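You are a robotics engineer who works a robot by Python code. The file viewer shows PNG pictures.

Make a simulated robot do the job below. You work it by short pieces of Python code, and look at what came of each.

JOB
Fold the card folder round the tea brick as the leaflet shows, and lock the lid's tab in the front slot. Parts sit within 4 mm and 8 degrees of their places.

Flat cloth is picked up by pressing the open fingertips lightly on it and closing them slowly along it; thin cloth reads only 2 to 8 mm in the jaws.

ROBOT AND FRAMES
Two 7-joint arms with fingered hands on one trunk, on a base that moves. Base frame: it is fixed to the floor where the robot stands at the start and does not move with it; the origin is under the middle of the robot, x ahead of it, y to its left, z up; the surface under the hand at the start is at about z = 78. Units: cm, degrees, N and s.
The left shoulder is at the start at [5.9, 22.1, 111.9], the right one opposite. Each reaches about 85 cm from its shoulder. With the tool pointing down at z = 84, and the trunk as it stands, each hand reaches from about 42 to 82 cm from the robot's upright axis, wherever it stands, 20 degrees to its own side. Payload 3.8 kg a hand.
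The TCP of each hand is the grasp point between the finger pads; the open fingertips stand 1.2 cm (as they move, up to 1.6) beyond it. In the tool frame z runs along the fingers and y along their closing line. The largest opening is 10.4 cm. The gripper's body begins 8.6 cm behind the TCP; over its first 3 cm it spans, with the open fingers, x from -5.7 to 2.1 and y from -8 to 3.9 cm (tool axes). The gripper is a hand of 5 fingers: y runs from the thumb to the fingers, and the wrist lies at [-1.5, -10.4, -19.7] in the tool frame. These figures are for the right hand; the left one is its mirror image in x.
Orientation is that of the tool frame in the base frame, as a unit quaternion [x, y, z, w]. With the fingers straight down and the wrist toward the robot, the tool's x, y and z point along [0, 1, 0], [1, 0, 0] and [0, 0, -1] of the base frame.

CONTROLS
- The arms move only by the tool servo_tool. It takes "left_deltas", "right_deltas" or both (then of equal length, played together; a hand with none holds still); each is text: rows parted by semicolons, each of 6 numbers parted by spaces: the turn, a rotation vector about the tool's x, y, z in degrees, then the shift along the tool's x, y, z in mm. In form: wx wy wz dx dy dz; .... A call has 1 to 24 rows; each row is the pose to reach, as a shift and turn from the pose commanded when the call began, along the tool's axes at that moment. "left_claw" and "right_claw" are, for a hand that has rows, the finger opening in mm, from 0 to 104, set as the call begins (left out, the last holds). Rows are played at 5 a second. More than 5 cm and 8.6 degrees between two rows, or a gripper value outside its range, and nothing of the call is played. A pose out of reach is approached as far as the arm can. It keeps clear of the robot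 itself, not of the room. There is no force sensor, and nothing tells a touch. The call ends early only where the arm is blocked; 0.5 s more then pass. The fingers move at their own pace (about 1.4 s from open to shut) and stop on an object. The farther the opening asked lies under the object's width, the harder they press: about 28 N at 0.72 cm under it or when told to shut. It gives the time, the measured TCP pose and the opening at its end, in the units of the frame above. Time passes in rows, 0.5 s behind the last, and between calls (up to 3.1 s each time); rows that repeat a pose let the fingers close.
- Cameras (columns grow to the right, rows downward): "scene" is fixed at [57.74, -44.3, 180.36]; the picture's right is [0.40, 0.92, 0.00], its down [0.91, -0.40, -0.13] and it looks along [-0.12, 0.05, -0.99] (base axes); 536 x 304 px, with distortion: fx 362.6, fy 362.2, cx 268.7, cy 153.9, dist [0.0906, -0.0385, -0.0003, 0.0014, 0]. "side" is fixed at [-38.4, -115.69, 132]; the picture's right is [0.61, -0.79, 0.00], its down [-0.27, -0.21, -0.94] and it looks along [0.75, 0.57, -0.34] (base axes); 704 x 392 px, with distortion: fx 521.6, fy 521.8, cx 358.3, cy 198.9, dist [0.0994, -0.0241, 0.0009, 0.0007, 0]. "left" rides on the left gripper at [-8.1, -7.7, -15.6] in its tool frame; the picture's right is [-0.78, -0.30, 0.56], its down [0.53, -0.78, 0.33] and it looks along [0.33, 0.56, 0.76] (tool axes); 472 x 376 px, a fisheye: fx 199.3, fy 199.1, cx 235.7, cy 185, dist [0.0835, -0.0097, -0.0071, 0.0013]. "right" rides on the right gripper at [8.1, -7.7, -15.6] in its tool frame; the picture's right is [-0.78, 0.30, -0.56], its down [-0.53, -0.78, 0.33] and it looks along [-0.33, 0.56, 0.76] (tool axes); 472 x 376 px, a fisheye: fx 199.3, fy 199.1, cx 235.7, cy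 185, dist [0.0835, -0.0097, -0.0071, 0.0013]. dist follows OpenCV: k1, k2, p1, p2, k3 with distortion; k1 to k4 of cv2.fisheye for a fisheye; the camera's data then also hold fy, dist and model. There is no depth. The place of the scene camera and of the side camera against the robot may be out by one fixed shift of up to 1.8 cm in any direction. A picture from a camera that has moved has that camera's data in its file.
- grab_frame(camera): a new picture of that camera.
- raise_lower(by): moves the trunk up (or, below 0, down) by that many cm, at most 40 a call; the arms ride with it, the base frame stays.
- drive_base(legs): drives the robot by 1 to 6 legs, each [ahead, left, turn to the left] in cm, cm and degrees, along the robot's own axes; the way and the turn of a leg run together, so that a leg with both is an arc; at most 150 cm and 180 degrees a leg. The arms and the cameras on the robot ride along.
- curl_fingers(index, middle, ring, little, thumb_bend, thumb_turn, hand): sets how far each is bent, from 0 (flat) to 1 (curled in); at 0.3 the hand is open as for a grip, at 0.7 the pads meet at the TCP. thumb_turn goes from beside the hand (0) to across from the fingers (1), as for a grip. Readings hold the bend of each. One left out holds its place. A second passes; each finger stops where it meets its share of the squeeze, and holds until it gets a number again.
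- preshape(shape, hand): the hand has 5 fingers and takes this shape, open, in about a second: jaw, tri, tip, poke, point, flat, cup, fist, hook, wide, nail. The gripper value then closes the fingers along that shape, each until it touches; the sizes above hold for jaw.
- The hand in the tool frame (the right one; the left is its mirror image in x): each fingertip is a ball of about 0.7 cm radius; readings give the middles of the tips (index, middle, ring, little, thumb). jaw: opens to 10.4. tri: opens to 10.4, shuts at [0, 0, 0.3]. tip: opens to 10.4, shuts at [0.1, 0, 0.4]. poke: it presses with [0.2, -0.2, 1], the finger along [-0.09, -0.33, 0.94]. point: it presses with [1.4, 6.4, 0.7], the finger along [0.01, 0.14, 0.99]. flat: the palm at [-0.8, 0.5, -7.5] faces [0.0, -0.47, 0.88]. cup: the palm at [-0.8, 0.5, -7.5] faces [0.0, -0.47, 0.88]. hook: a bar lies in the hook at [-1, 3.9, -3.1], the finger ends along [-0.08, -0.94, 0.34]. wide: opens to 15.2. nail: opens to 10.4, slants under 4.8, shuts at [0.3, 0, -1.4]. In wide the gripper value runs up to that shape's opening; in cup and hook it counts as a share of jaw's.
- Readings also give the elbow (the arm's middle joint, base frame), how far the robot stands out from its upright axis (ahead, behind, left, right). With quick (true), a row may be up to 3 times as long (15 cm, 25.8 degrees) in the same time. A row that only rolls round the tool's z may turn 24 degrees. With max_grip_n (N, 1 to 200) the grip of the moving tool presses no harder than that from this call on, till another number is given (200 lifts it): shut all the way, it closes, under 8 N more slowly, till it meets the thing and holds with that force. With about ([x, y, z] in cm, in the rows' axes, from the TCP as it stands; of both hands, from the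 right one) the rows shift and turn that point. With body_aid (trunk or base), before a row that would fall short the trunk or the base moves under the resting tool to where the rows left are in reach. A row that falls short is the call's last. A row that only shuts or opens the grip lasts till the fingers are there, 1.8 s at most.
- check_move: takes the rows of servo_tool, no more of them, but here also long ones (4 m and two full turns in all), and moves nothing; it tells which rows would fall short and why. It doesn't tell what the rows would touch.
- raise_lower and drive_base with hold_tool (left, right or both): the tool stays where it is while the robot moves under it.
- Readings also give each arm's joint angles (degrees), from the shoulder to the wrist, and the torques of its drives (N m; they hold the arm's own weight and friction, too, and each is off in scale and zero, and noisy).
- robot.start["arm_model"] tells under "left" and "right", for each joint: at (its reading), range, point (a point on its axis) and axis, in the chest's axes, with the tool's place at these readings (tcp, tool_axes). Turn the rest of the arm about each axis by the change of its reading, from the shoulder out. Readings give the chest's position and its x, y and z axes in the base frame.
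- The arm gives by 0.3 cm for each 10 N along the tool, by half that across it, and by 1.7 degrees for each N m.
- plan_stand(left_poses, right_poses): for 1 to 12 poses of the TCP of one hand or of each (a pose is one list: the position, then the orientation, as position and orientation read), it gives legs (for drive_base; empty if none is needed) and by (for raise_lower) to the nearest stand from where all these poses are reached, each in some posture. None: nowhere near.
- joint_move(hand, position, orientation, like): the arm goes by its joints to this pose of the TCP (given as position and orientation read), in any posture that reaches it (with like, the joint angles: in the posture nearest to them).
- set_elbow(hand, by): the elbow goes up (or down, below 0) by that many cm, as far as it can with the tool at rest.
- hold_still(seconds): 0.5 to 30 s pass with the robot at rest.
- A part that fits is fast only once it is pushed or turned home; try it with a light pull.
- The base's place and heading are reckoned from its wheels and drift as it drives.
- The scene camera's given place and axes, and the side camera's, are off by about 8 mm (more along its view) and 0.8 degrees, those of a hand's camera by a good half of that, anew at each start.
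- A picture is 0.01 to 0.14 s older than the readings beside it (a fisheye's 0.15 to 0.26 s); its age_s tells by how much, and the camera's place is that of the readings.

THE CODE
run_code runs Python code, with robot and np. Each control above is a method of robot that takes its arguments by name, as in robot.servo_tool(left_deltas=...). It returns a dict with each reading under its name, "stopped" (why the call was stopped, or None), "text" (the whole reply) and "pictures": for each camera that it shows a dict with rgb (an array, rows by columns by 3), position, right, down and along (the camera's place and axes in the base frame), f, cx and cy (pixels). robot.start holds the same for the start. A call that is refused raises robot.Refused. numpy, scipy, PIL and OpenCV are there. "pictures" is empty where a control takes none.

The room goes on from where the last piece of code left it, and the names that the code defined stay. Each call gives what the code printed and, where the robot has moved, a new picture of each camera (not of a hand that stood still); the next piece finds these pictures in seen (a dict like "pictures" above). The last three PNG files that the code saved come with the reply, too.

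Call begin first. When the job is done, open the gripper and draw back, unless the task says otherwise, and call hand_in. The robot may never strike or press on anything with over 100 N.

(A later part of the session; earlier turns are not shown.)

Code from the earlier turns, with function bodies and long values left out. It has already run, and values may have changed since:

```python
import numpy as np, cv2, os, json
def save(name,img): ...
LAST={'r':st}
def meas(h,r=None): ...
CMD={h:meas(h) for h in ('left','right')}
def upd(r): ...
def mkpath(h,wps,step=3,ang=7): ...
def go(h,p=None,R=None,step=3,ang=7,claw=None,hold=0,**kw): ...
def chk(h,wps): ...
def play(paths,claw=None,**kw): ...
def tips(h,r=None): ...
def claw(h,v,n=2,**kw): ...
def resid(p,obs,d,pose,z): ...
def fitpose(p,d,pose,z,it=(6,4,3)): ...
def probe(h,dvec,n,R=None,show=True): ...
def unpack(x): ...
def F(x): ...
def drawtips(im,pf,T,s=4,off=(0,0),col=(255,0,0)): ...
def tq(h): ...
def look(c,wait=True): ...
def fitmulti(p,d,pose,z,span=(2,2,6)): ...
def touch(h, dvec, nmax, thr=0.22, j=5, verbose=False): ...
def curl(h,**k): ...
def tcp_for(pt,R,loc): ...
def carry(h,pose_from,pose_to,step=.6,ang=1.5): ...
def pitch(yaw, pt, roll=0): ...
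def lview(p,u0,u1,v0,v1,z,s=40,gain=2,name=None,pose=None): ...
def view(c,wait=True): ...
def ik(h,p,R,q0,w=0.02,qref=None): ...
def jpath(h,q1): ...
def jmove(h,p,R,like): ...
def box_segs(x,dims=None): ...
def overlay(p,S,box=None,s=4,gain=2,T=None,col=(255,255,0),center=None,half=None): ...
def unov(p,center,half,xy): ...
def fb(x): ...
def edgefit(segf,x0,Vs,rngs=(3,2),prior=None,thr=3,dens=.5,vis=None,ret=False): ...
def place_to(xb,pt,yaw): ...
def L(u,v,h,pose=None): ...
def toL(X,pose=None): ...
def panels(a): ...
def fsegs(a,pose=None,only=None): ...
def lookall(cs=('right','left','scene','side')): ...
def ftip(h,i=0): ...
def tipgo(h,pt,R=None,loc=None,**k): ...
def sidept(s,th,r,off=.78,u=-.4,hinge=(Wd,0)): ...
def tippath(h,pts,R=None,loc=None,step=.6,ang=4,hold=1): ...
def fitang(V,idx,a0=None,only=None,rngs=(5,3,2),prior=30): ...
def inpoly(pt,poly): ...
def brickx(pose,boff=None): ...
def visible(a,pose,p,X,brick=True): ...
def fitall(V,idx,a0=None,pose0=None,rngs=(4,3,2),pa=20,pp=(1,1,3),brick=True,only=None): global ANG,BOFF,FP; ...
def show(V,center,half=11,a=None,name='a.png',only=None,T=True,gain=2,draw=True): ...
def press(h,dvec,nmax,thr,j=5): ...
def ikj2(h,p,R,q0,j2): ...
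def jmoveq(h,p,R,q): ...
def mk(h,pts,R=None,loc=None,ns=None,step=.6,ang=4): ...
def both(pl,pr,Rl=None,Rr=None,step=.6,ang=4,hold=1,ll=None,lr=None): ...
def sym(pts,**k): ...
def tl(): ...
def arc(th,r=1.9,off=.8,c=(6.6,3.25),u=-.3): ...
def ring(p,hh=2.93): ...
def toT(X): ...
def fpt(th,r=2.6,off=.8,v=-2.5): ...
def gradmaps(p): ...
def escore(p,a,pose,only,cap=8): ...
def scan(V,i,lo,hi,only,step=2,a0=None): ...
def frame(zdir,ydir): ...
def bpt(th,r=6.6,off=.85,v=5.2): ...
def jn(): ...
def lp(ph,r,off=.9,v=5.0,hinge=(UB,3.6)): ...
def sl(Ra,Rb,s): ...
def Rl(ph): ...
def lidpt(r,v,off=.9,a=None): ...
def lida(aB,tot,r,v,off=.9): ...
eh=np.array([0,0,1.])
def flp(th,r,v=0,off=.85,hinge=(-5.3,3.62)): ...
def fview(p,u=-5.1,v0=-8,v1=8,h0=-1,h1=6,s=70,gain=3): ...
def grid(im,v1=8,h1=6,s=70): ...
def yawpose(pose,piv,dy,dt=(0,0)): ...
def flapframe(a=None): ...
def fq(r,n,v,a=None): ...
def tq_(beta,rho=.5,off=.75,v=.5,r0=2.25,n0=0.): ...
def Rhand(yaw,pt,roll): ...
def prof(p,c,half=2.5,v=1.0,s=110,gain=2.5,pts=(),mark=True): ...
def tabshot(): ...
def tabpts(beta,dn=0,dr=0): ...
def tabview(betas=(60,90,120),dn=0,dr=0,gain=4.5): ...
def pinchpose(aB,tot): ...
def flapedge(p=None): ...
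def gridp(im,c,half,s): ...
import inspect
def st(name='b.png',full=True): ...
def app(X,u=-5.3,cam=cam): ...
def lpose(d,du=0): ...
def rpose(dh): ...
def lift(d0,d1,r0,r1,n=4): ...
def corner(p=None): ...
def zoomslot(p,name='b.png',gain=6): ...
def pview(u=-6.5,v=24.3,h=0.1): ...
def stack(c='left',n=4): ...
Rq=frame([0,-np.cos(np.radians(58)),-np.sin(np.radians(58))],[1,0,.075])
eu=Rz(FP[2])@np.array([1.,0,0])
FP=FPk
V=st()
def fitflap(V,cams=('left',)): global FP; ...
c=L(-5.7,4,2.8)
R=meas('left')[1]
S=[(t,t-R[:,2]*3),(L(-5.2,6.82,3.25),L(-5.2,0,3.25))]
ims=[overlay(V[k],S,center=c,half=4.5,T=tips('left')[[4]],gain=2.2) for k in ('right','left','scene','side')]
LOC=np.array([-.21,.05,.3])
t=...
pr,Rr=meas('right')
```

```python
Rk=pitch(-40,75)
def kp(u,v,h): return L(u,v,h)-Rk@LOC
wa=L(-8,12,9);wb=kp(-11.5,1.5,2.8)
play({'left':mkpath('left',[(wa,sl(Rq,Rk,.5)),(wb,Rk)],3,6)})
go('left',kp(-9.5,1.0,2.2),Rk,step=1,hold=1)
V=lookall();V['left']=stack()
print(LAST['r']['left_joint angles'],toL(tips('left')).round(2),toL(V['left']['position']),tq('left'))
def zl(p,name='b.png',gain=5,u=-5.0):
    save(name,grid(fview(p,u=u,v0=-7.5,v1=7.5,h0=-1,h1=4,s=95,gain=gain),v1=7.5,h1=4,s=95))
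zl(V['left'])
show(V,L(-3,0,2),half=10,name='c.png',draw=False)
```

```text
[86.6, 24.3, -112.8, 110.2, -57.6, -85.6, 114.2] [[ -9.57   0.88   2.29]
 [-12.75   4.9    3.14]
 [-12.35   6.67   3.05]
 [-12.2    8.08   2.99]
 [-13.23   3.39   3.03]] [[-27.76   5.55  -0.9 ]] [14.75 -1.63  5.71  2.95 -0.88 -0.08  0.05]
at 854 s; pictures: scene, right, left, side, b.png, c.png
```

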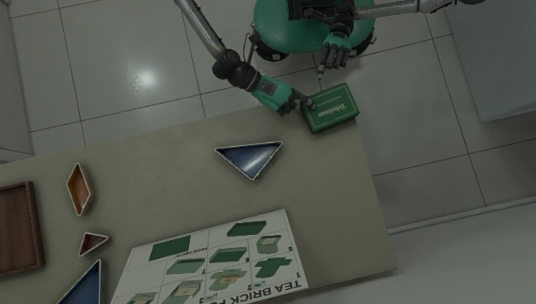

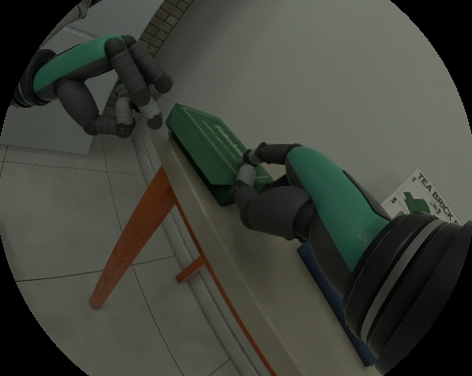

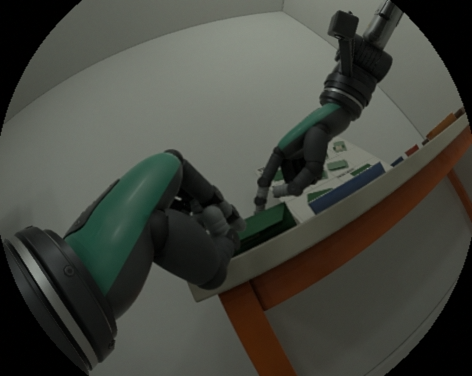

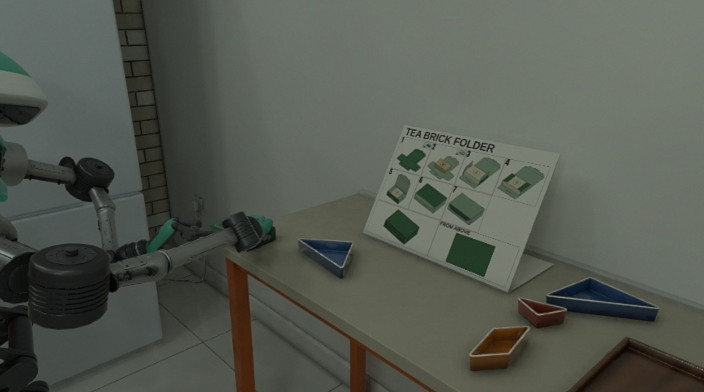

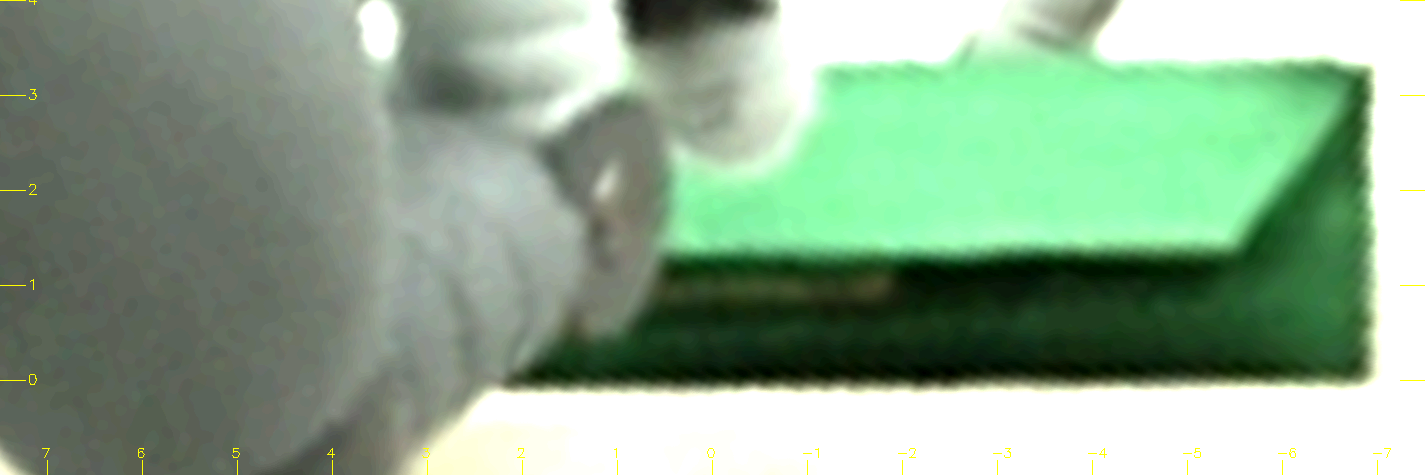

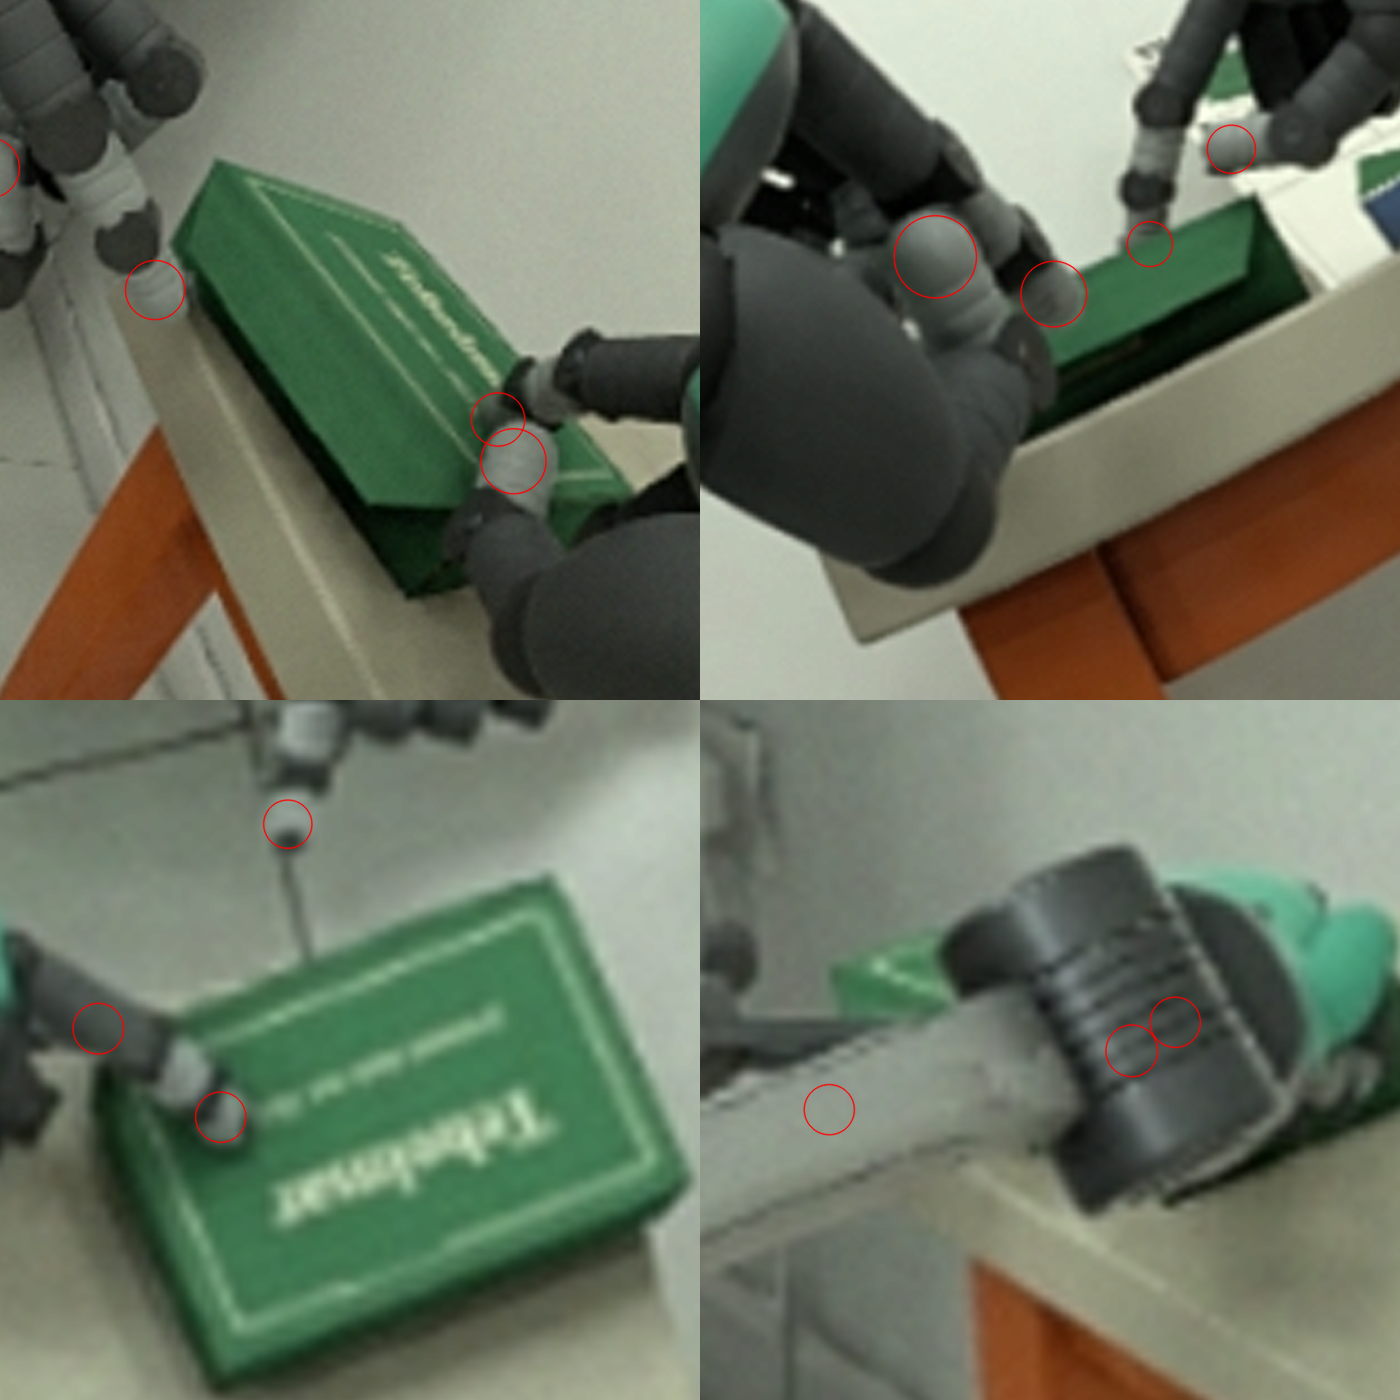

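```python
p,R=CMD['right'];go('right',p-eh*.22,R,step=.1,hold=1)
print(tq('right'),toL(tips('right'))[0])
def pushto(u,v,h,step=.15):
    go('left',kp(u,v,h),Rk,step=step,hold=1)
    pr=look('right');pl=stack('left',2)
    print((u,v,h),toL(tips('left'))[0].round(2),corner(pr),tq('left'),tq('right')[5])
    return pr,pl
def strip(pl): return grid(fview(pl,u=-5.0,v0=-7.5,v1=2.5,h0=-.5,h1=3.5,s=80,gain=5),v1=2.5,h1=3.5,s=80)
def stripr(pr): return grid(fview(pr,u=-5.3,v0=-7.5,v1=2.5,h0=-.5,h1=3.5,s=80,gain=4),v1=2.5,h1=3.5,s=80)
ims=[]
go('left',kp(-8,.3,1.9),Rk,step=.7)
for u,h in ((-7.4,1.85),(-7.0,1.8),(-6.7,1.72),(-6.45,1.62)):
    pr,pl=pushto(u,0.2,h);ims.append(np.hstack([strip(pl),stripr(pr)]))
save('b.png',np.vstack(ims))
```

```text
[ 7.3   2.87  6.07  0.13 -0.34  0.04 -0.38] [-2.14 -4.42  3.93]
(-7.4, 0.2, 1.85) [-7.51 -0.    1.69] {'gap': 0.69, 'hb': 0.18, 'diag': [-5.14, -5.41, -5.68]} [15.32 -1.75  5.7   3.14 -0.93 -0.15  0.06] 0.25
(-7.0, 0.2, 1.8) [-7.15  0.02  1.89] {'gap': 0.69, 'hb': 0.16, 'diag': [-5.09, -5.36, -5.63]} [15.58 -1.62  5.68  2.81 -0.89 -0.15  0.04] 0.31
(-6.7, 0.2, 1.72) [-6.94  0.06  1.34] {'gap': 0.68, 'hb': 0.18, 'diag': [-5.13, -5.38, -5.64]} [15.27 -1.65  5.87  2.37 -0.88 -0.16  0.06] 0.22
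(-6.45, 0.2, 1.62) [-6.47  0.05  1.5 ] {'gap': 0.78, 'hb': 0.18, 'diag': [-5.23, -5.52, -5.76]} [15.61 -1.52  5.8   2.32 -0.83 -0.15  0.05] 0.33
at 865 s; pictures: scene, left, side, b.png
```

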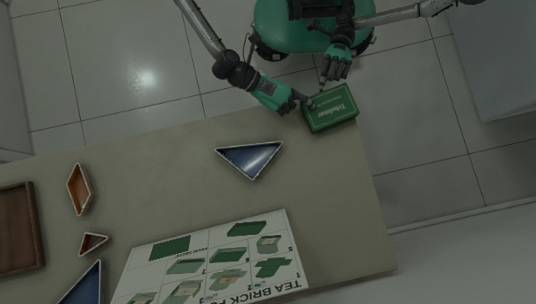

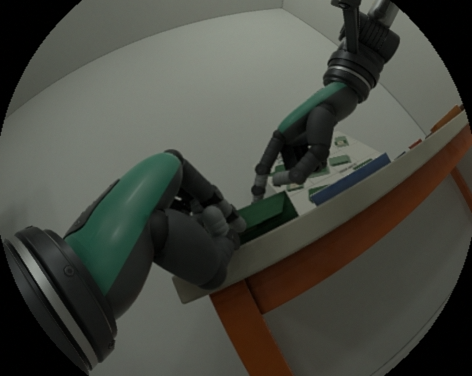

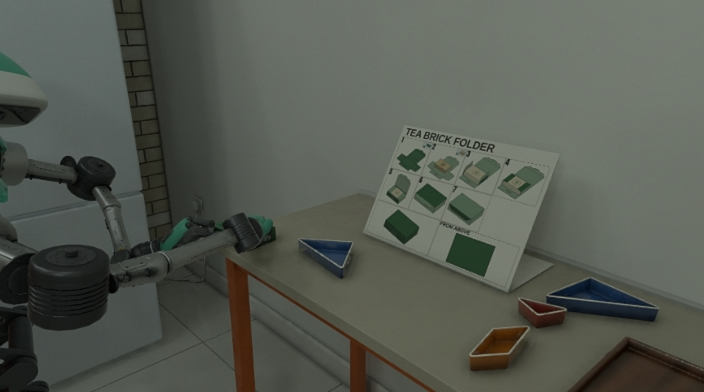

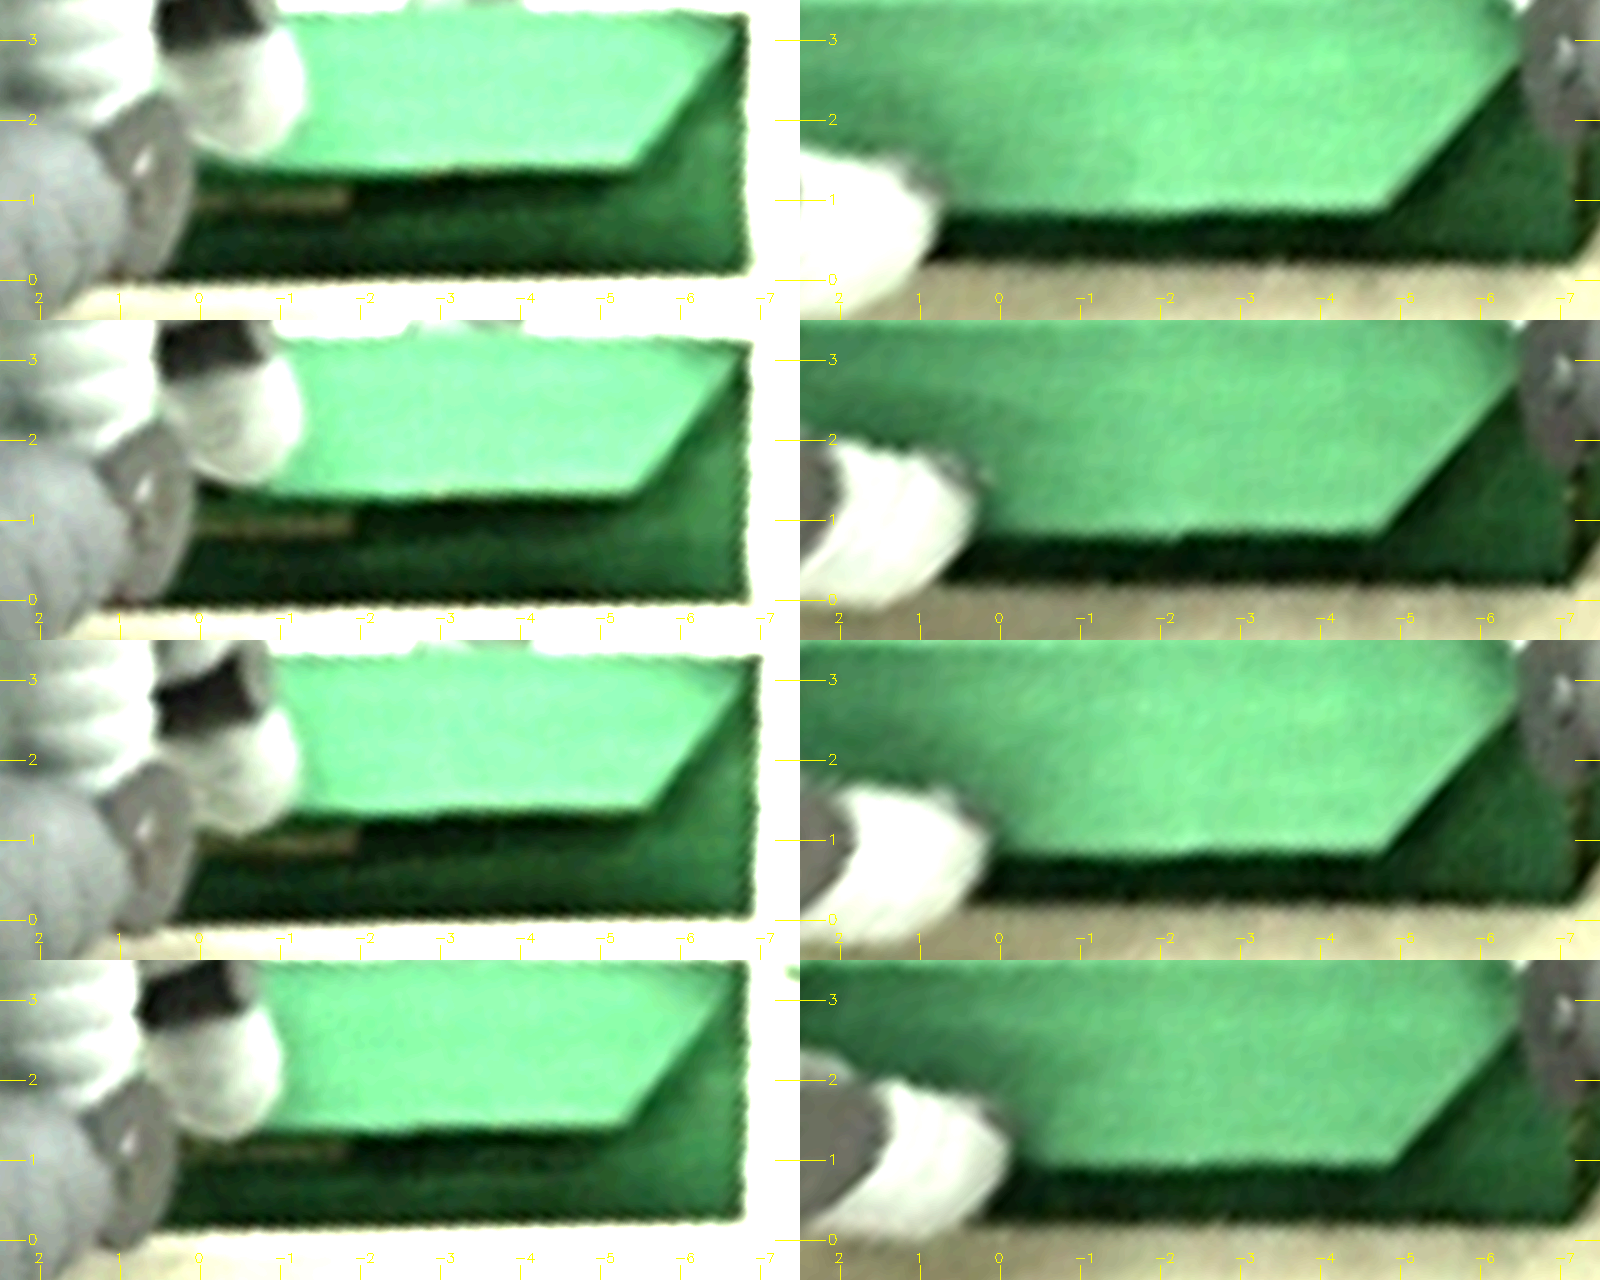

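```python
ims=[]
for u,h in ((-6.25,1.6),(-6.05,1.57),(-5.85,1.55)):
    pr,pl=pushto(u,0.2,h,step=.1);ims.append(np.hstack([strip(pl),stripr(pr)]))
save('b.png',np.vstack(ims))
V=lookall();show(V,L(-3,0,2),half=9,name='c.png',draw=False)
```

```text
(-6.25, 0.2, 1.6) [-6.36  0.09  1.84] {'gap': 0.89, 'hb': 0.14, 'diag': [-5.32, -5.6, -5.84]} [15.89 -1.3   5.97  2.35 -0.79 -0.21  0.09] 0.2
(-6.05, 0.2, 1.57) [-6.14  0.19  1.27] {'gap': 0.95, 'hb': 0.18, 'diag': [-5.4, -5.66, -5.93]} [16.03 -0.94  6.11  2.13 -0.77 -0.37 -0.05] 0.32
(-5.85, 0.2, 1.55) [-6.13  0.15  1.43] {'gap': 0.97, 'hb': 0.25, 'diag': [-5.38, -5.64, -5.9]} [15.41 -1.58  5.66  2.17 -0.75 -0.16  0.04] 0.75
at 873 s; pictures: scene, right, left, side, b.png, c.png
```

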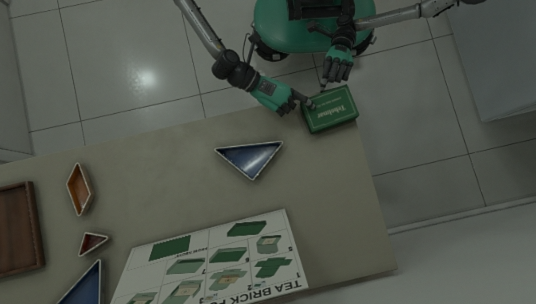

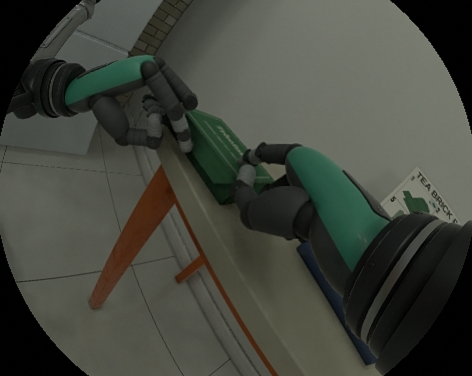

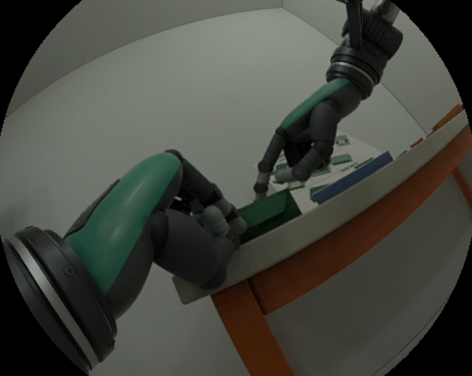

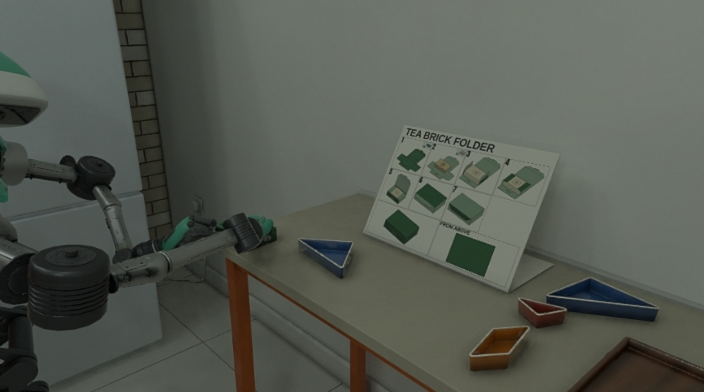

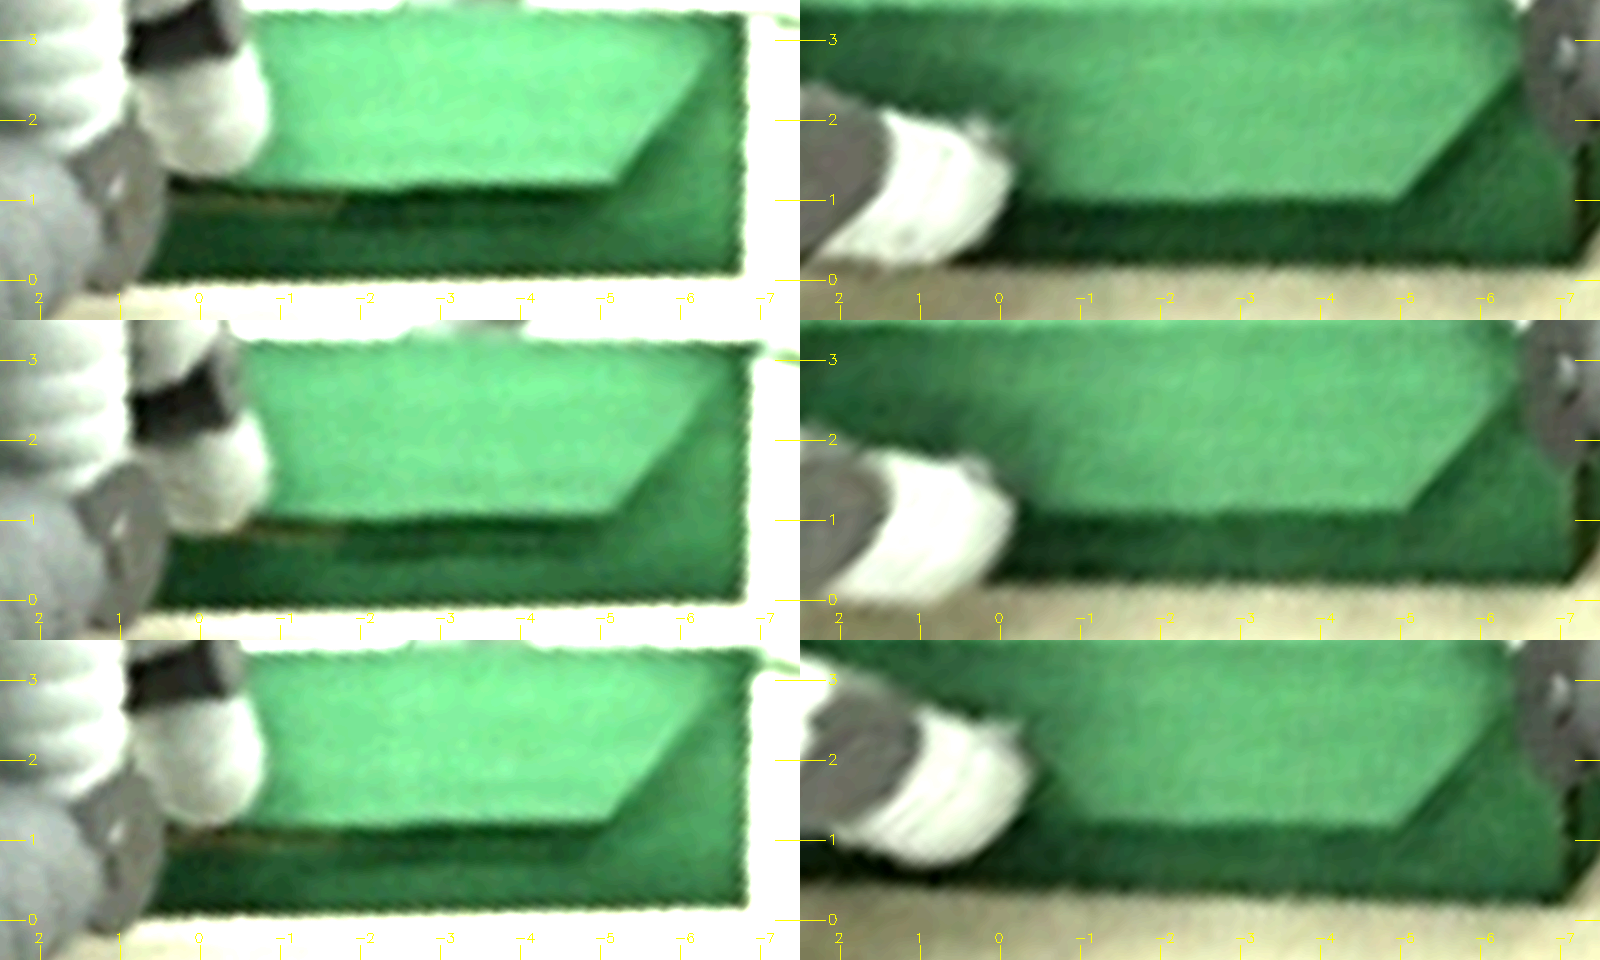

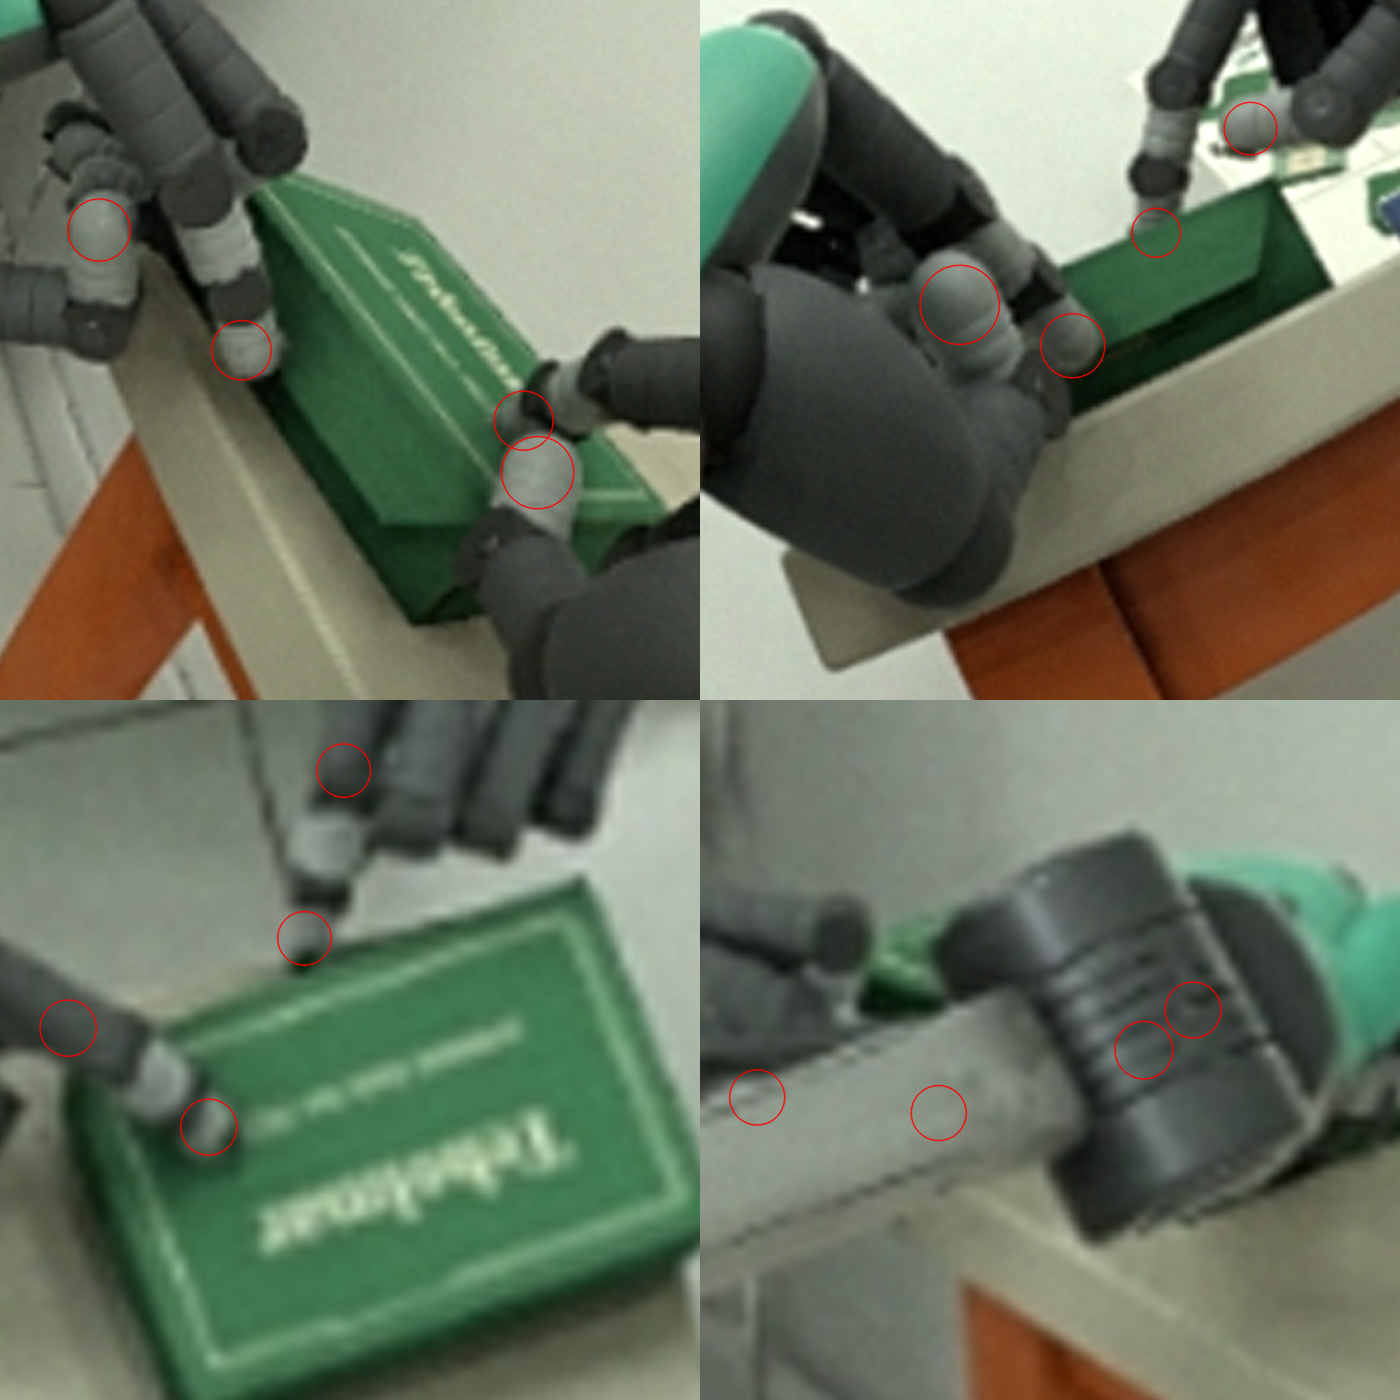

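```python
print(toL(CMD['right'][0]+CMD['right'][1]@np.array([1.35,6.34,0])),toL(tips('right'))[0],ftip('right'),tq('right'))
for i in range(4):
    p,R=CMD['right'];go('right',p-eh*.2,R,step=.1,hold=1)
    upd(robot.hold_still(seconds=.5))
    print(toL(CMD['right'][0]+CMD['right'][1]@np.array([1.35,6.34,0]))[0].round(2),toL(tips('right'))[0].round(2),ftip('right'),tq('right'),LAST['r']['right_bend'][0])
V=lookall();V['left']=stack();print(corner(V['right']))
save('b.png',np.hstack([strip(V['left']),stripr(V['right'])]))
ANG=np.array([87,87,85,90,85,88,92,85.])
FPk=FP.copy();fitall({c:V[c] for c in ('right','scene')},[7],brick=False,rngs=(4,3,2),pa=30)
show(V,L(-2,0,2),half=10,name='c.png');FP=FPk
```

```text
[[-2.3  -4.26  3.43]] [-2.13 -4.45  3.99] [ 1.36  6.37 -0.06] [ 6.99  3.78  4.5   0.66 -0.66  0.8  -0.42]
[-2.3  -4.26  3.23] [-2.16 -4.56  3.99] [ 1.36  6.37 -0.06] [ 5.55  3.19  3.33  0.71 -0.83  0.8  -0.47] 0.28
[-2.3  -4.26  3.03] [-2.22 -4.5   3.81] [1.41 6.31 0.03] [ 5.6   3.33  2.73 -0.11 -1.23  0.81 -0.48] 0.28
[-2.3  -4.26  2.83] [-2.18 -4.41  3.8 ] [1.41 6.31 0.03] [ 4.38  3.27  1.48  0.24 -1.46  0.99 -0.56] 0.28
[-2.3  -4.26  2.63] [-2.18 -4.41  3.75] [ 1.4   6.41 -0.08] [ 3.62  3.56  0.34  0.31 -1.67  1.37 -0.59] 0.28
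{'gap': 0.98, 'hb': 0.15, 'diag': [-5.41, -5.75, -5.98]}
n [88, 176] med 0.52
angles {'aL': 87.0, 'bL': 87.0, 'aR': 85.0, 'bR': 90.0, 'aF': 85.0, 'aB': 88.0, 'aLid': 92.0, 'aT': 73.0} pose [ 39.93 -18.6   -3.  ] brick [-0.08 -0.09 -0.58]
at 880 s; pictures: scene, side, b.png, c.png
```

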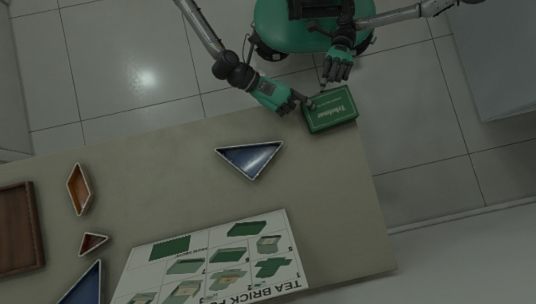

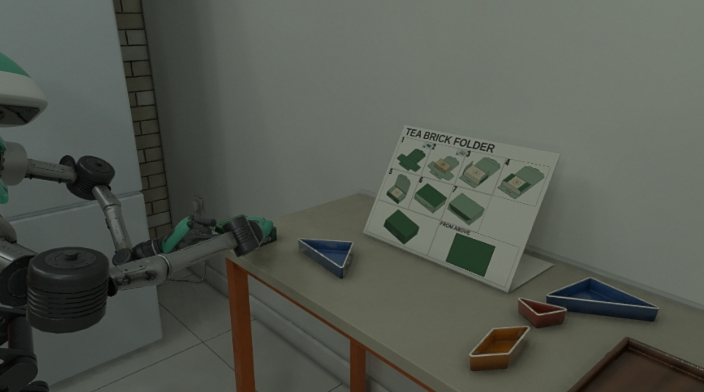

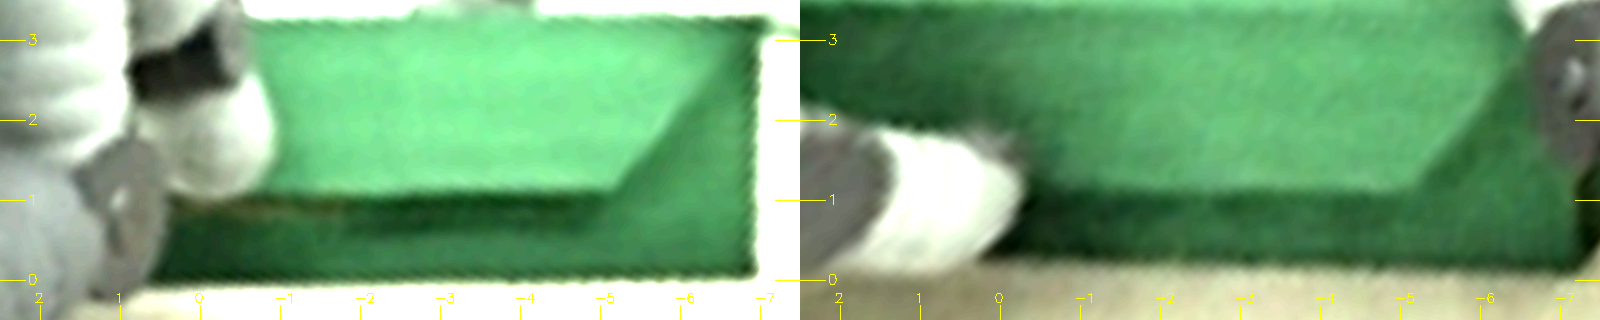

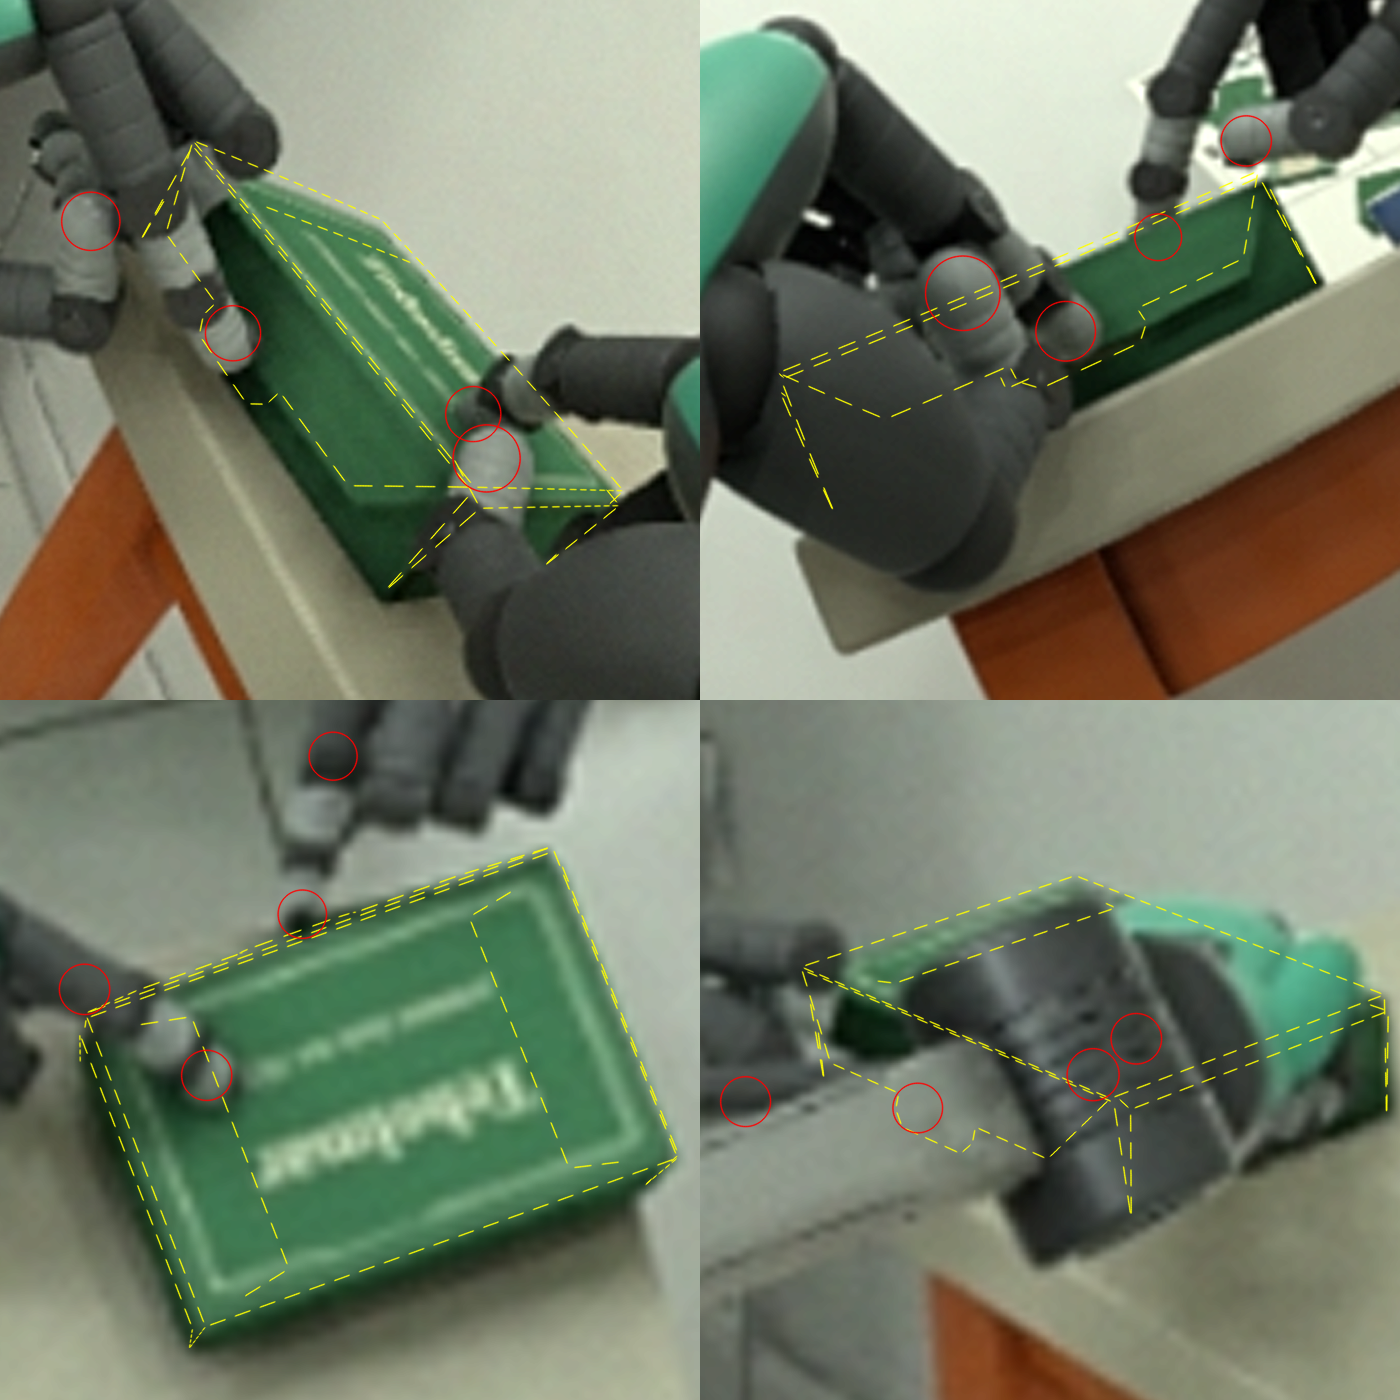

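```python
ims=[]
for u,h in ((-5.65,1.55),(-5.45,1.55),(-5.25,1.55)):
    pr,pl=pushto(u,0.1,h,step=.1);ims.append(np.hstack([strip(pl),stripr(pr)]))
save('b.png',np.vstack(ims))
V=lookall();show(V,L(-3,0,2),half=9,name='c.png',draw=False)
```

```text
(-5.65, 0.1, 1.55) [-5.83 -0.08  1.37] {'gap': 0.98, 'hb': 0.16, 'diag': [-5.51, -5.85, -6.0]} [16.24 -0.44  6.49  1.6  -0.66 -0.49  0.  ] 1.69
(-5.45, 0.1, 1.55) [-5.72 -0.03  1.55] {'gap': 1.11, 'hb': 0.16, 'diag': [-5.64, -5.91, -6.09]} [17.38 -0.4   7.28  0.78 -0.76 -0.88 -0.04] 1.76
(-5.25, 0.1, 1.55) [-5.72 -0.03  1.42] {'gap': 1.17, 'hb': 0.17, 'diag': [-5.61, -5.91, -6.18]} [17.19  0.41  7.67  0.19 -0.5  -0.71 -0.03] 1.94
at 887 s; pictures: scene, left, side, b.png, c.png
```

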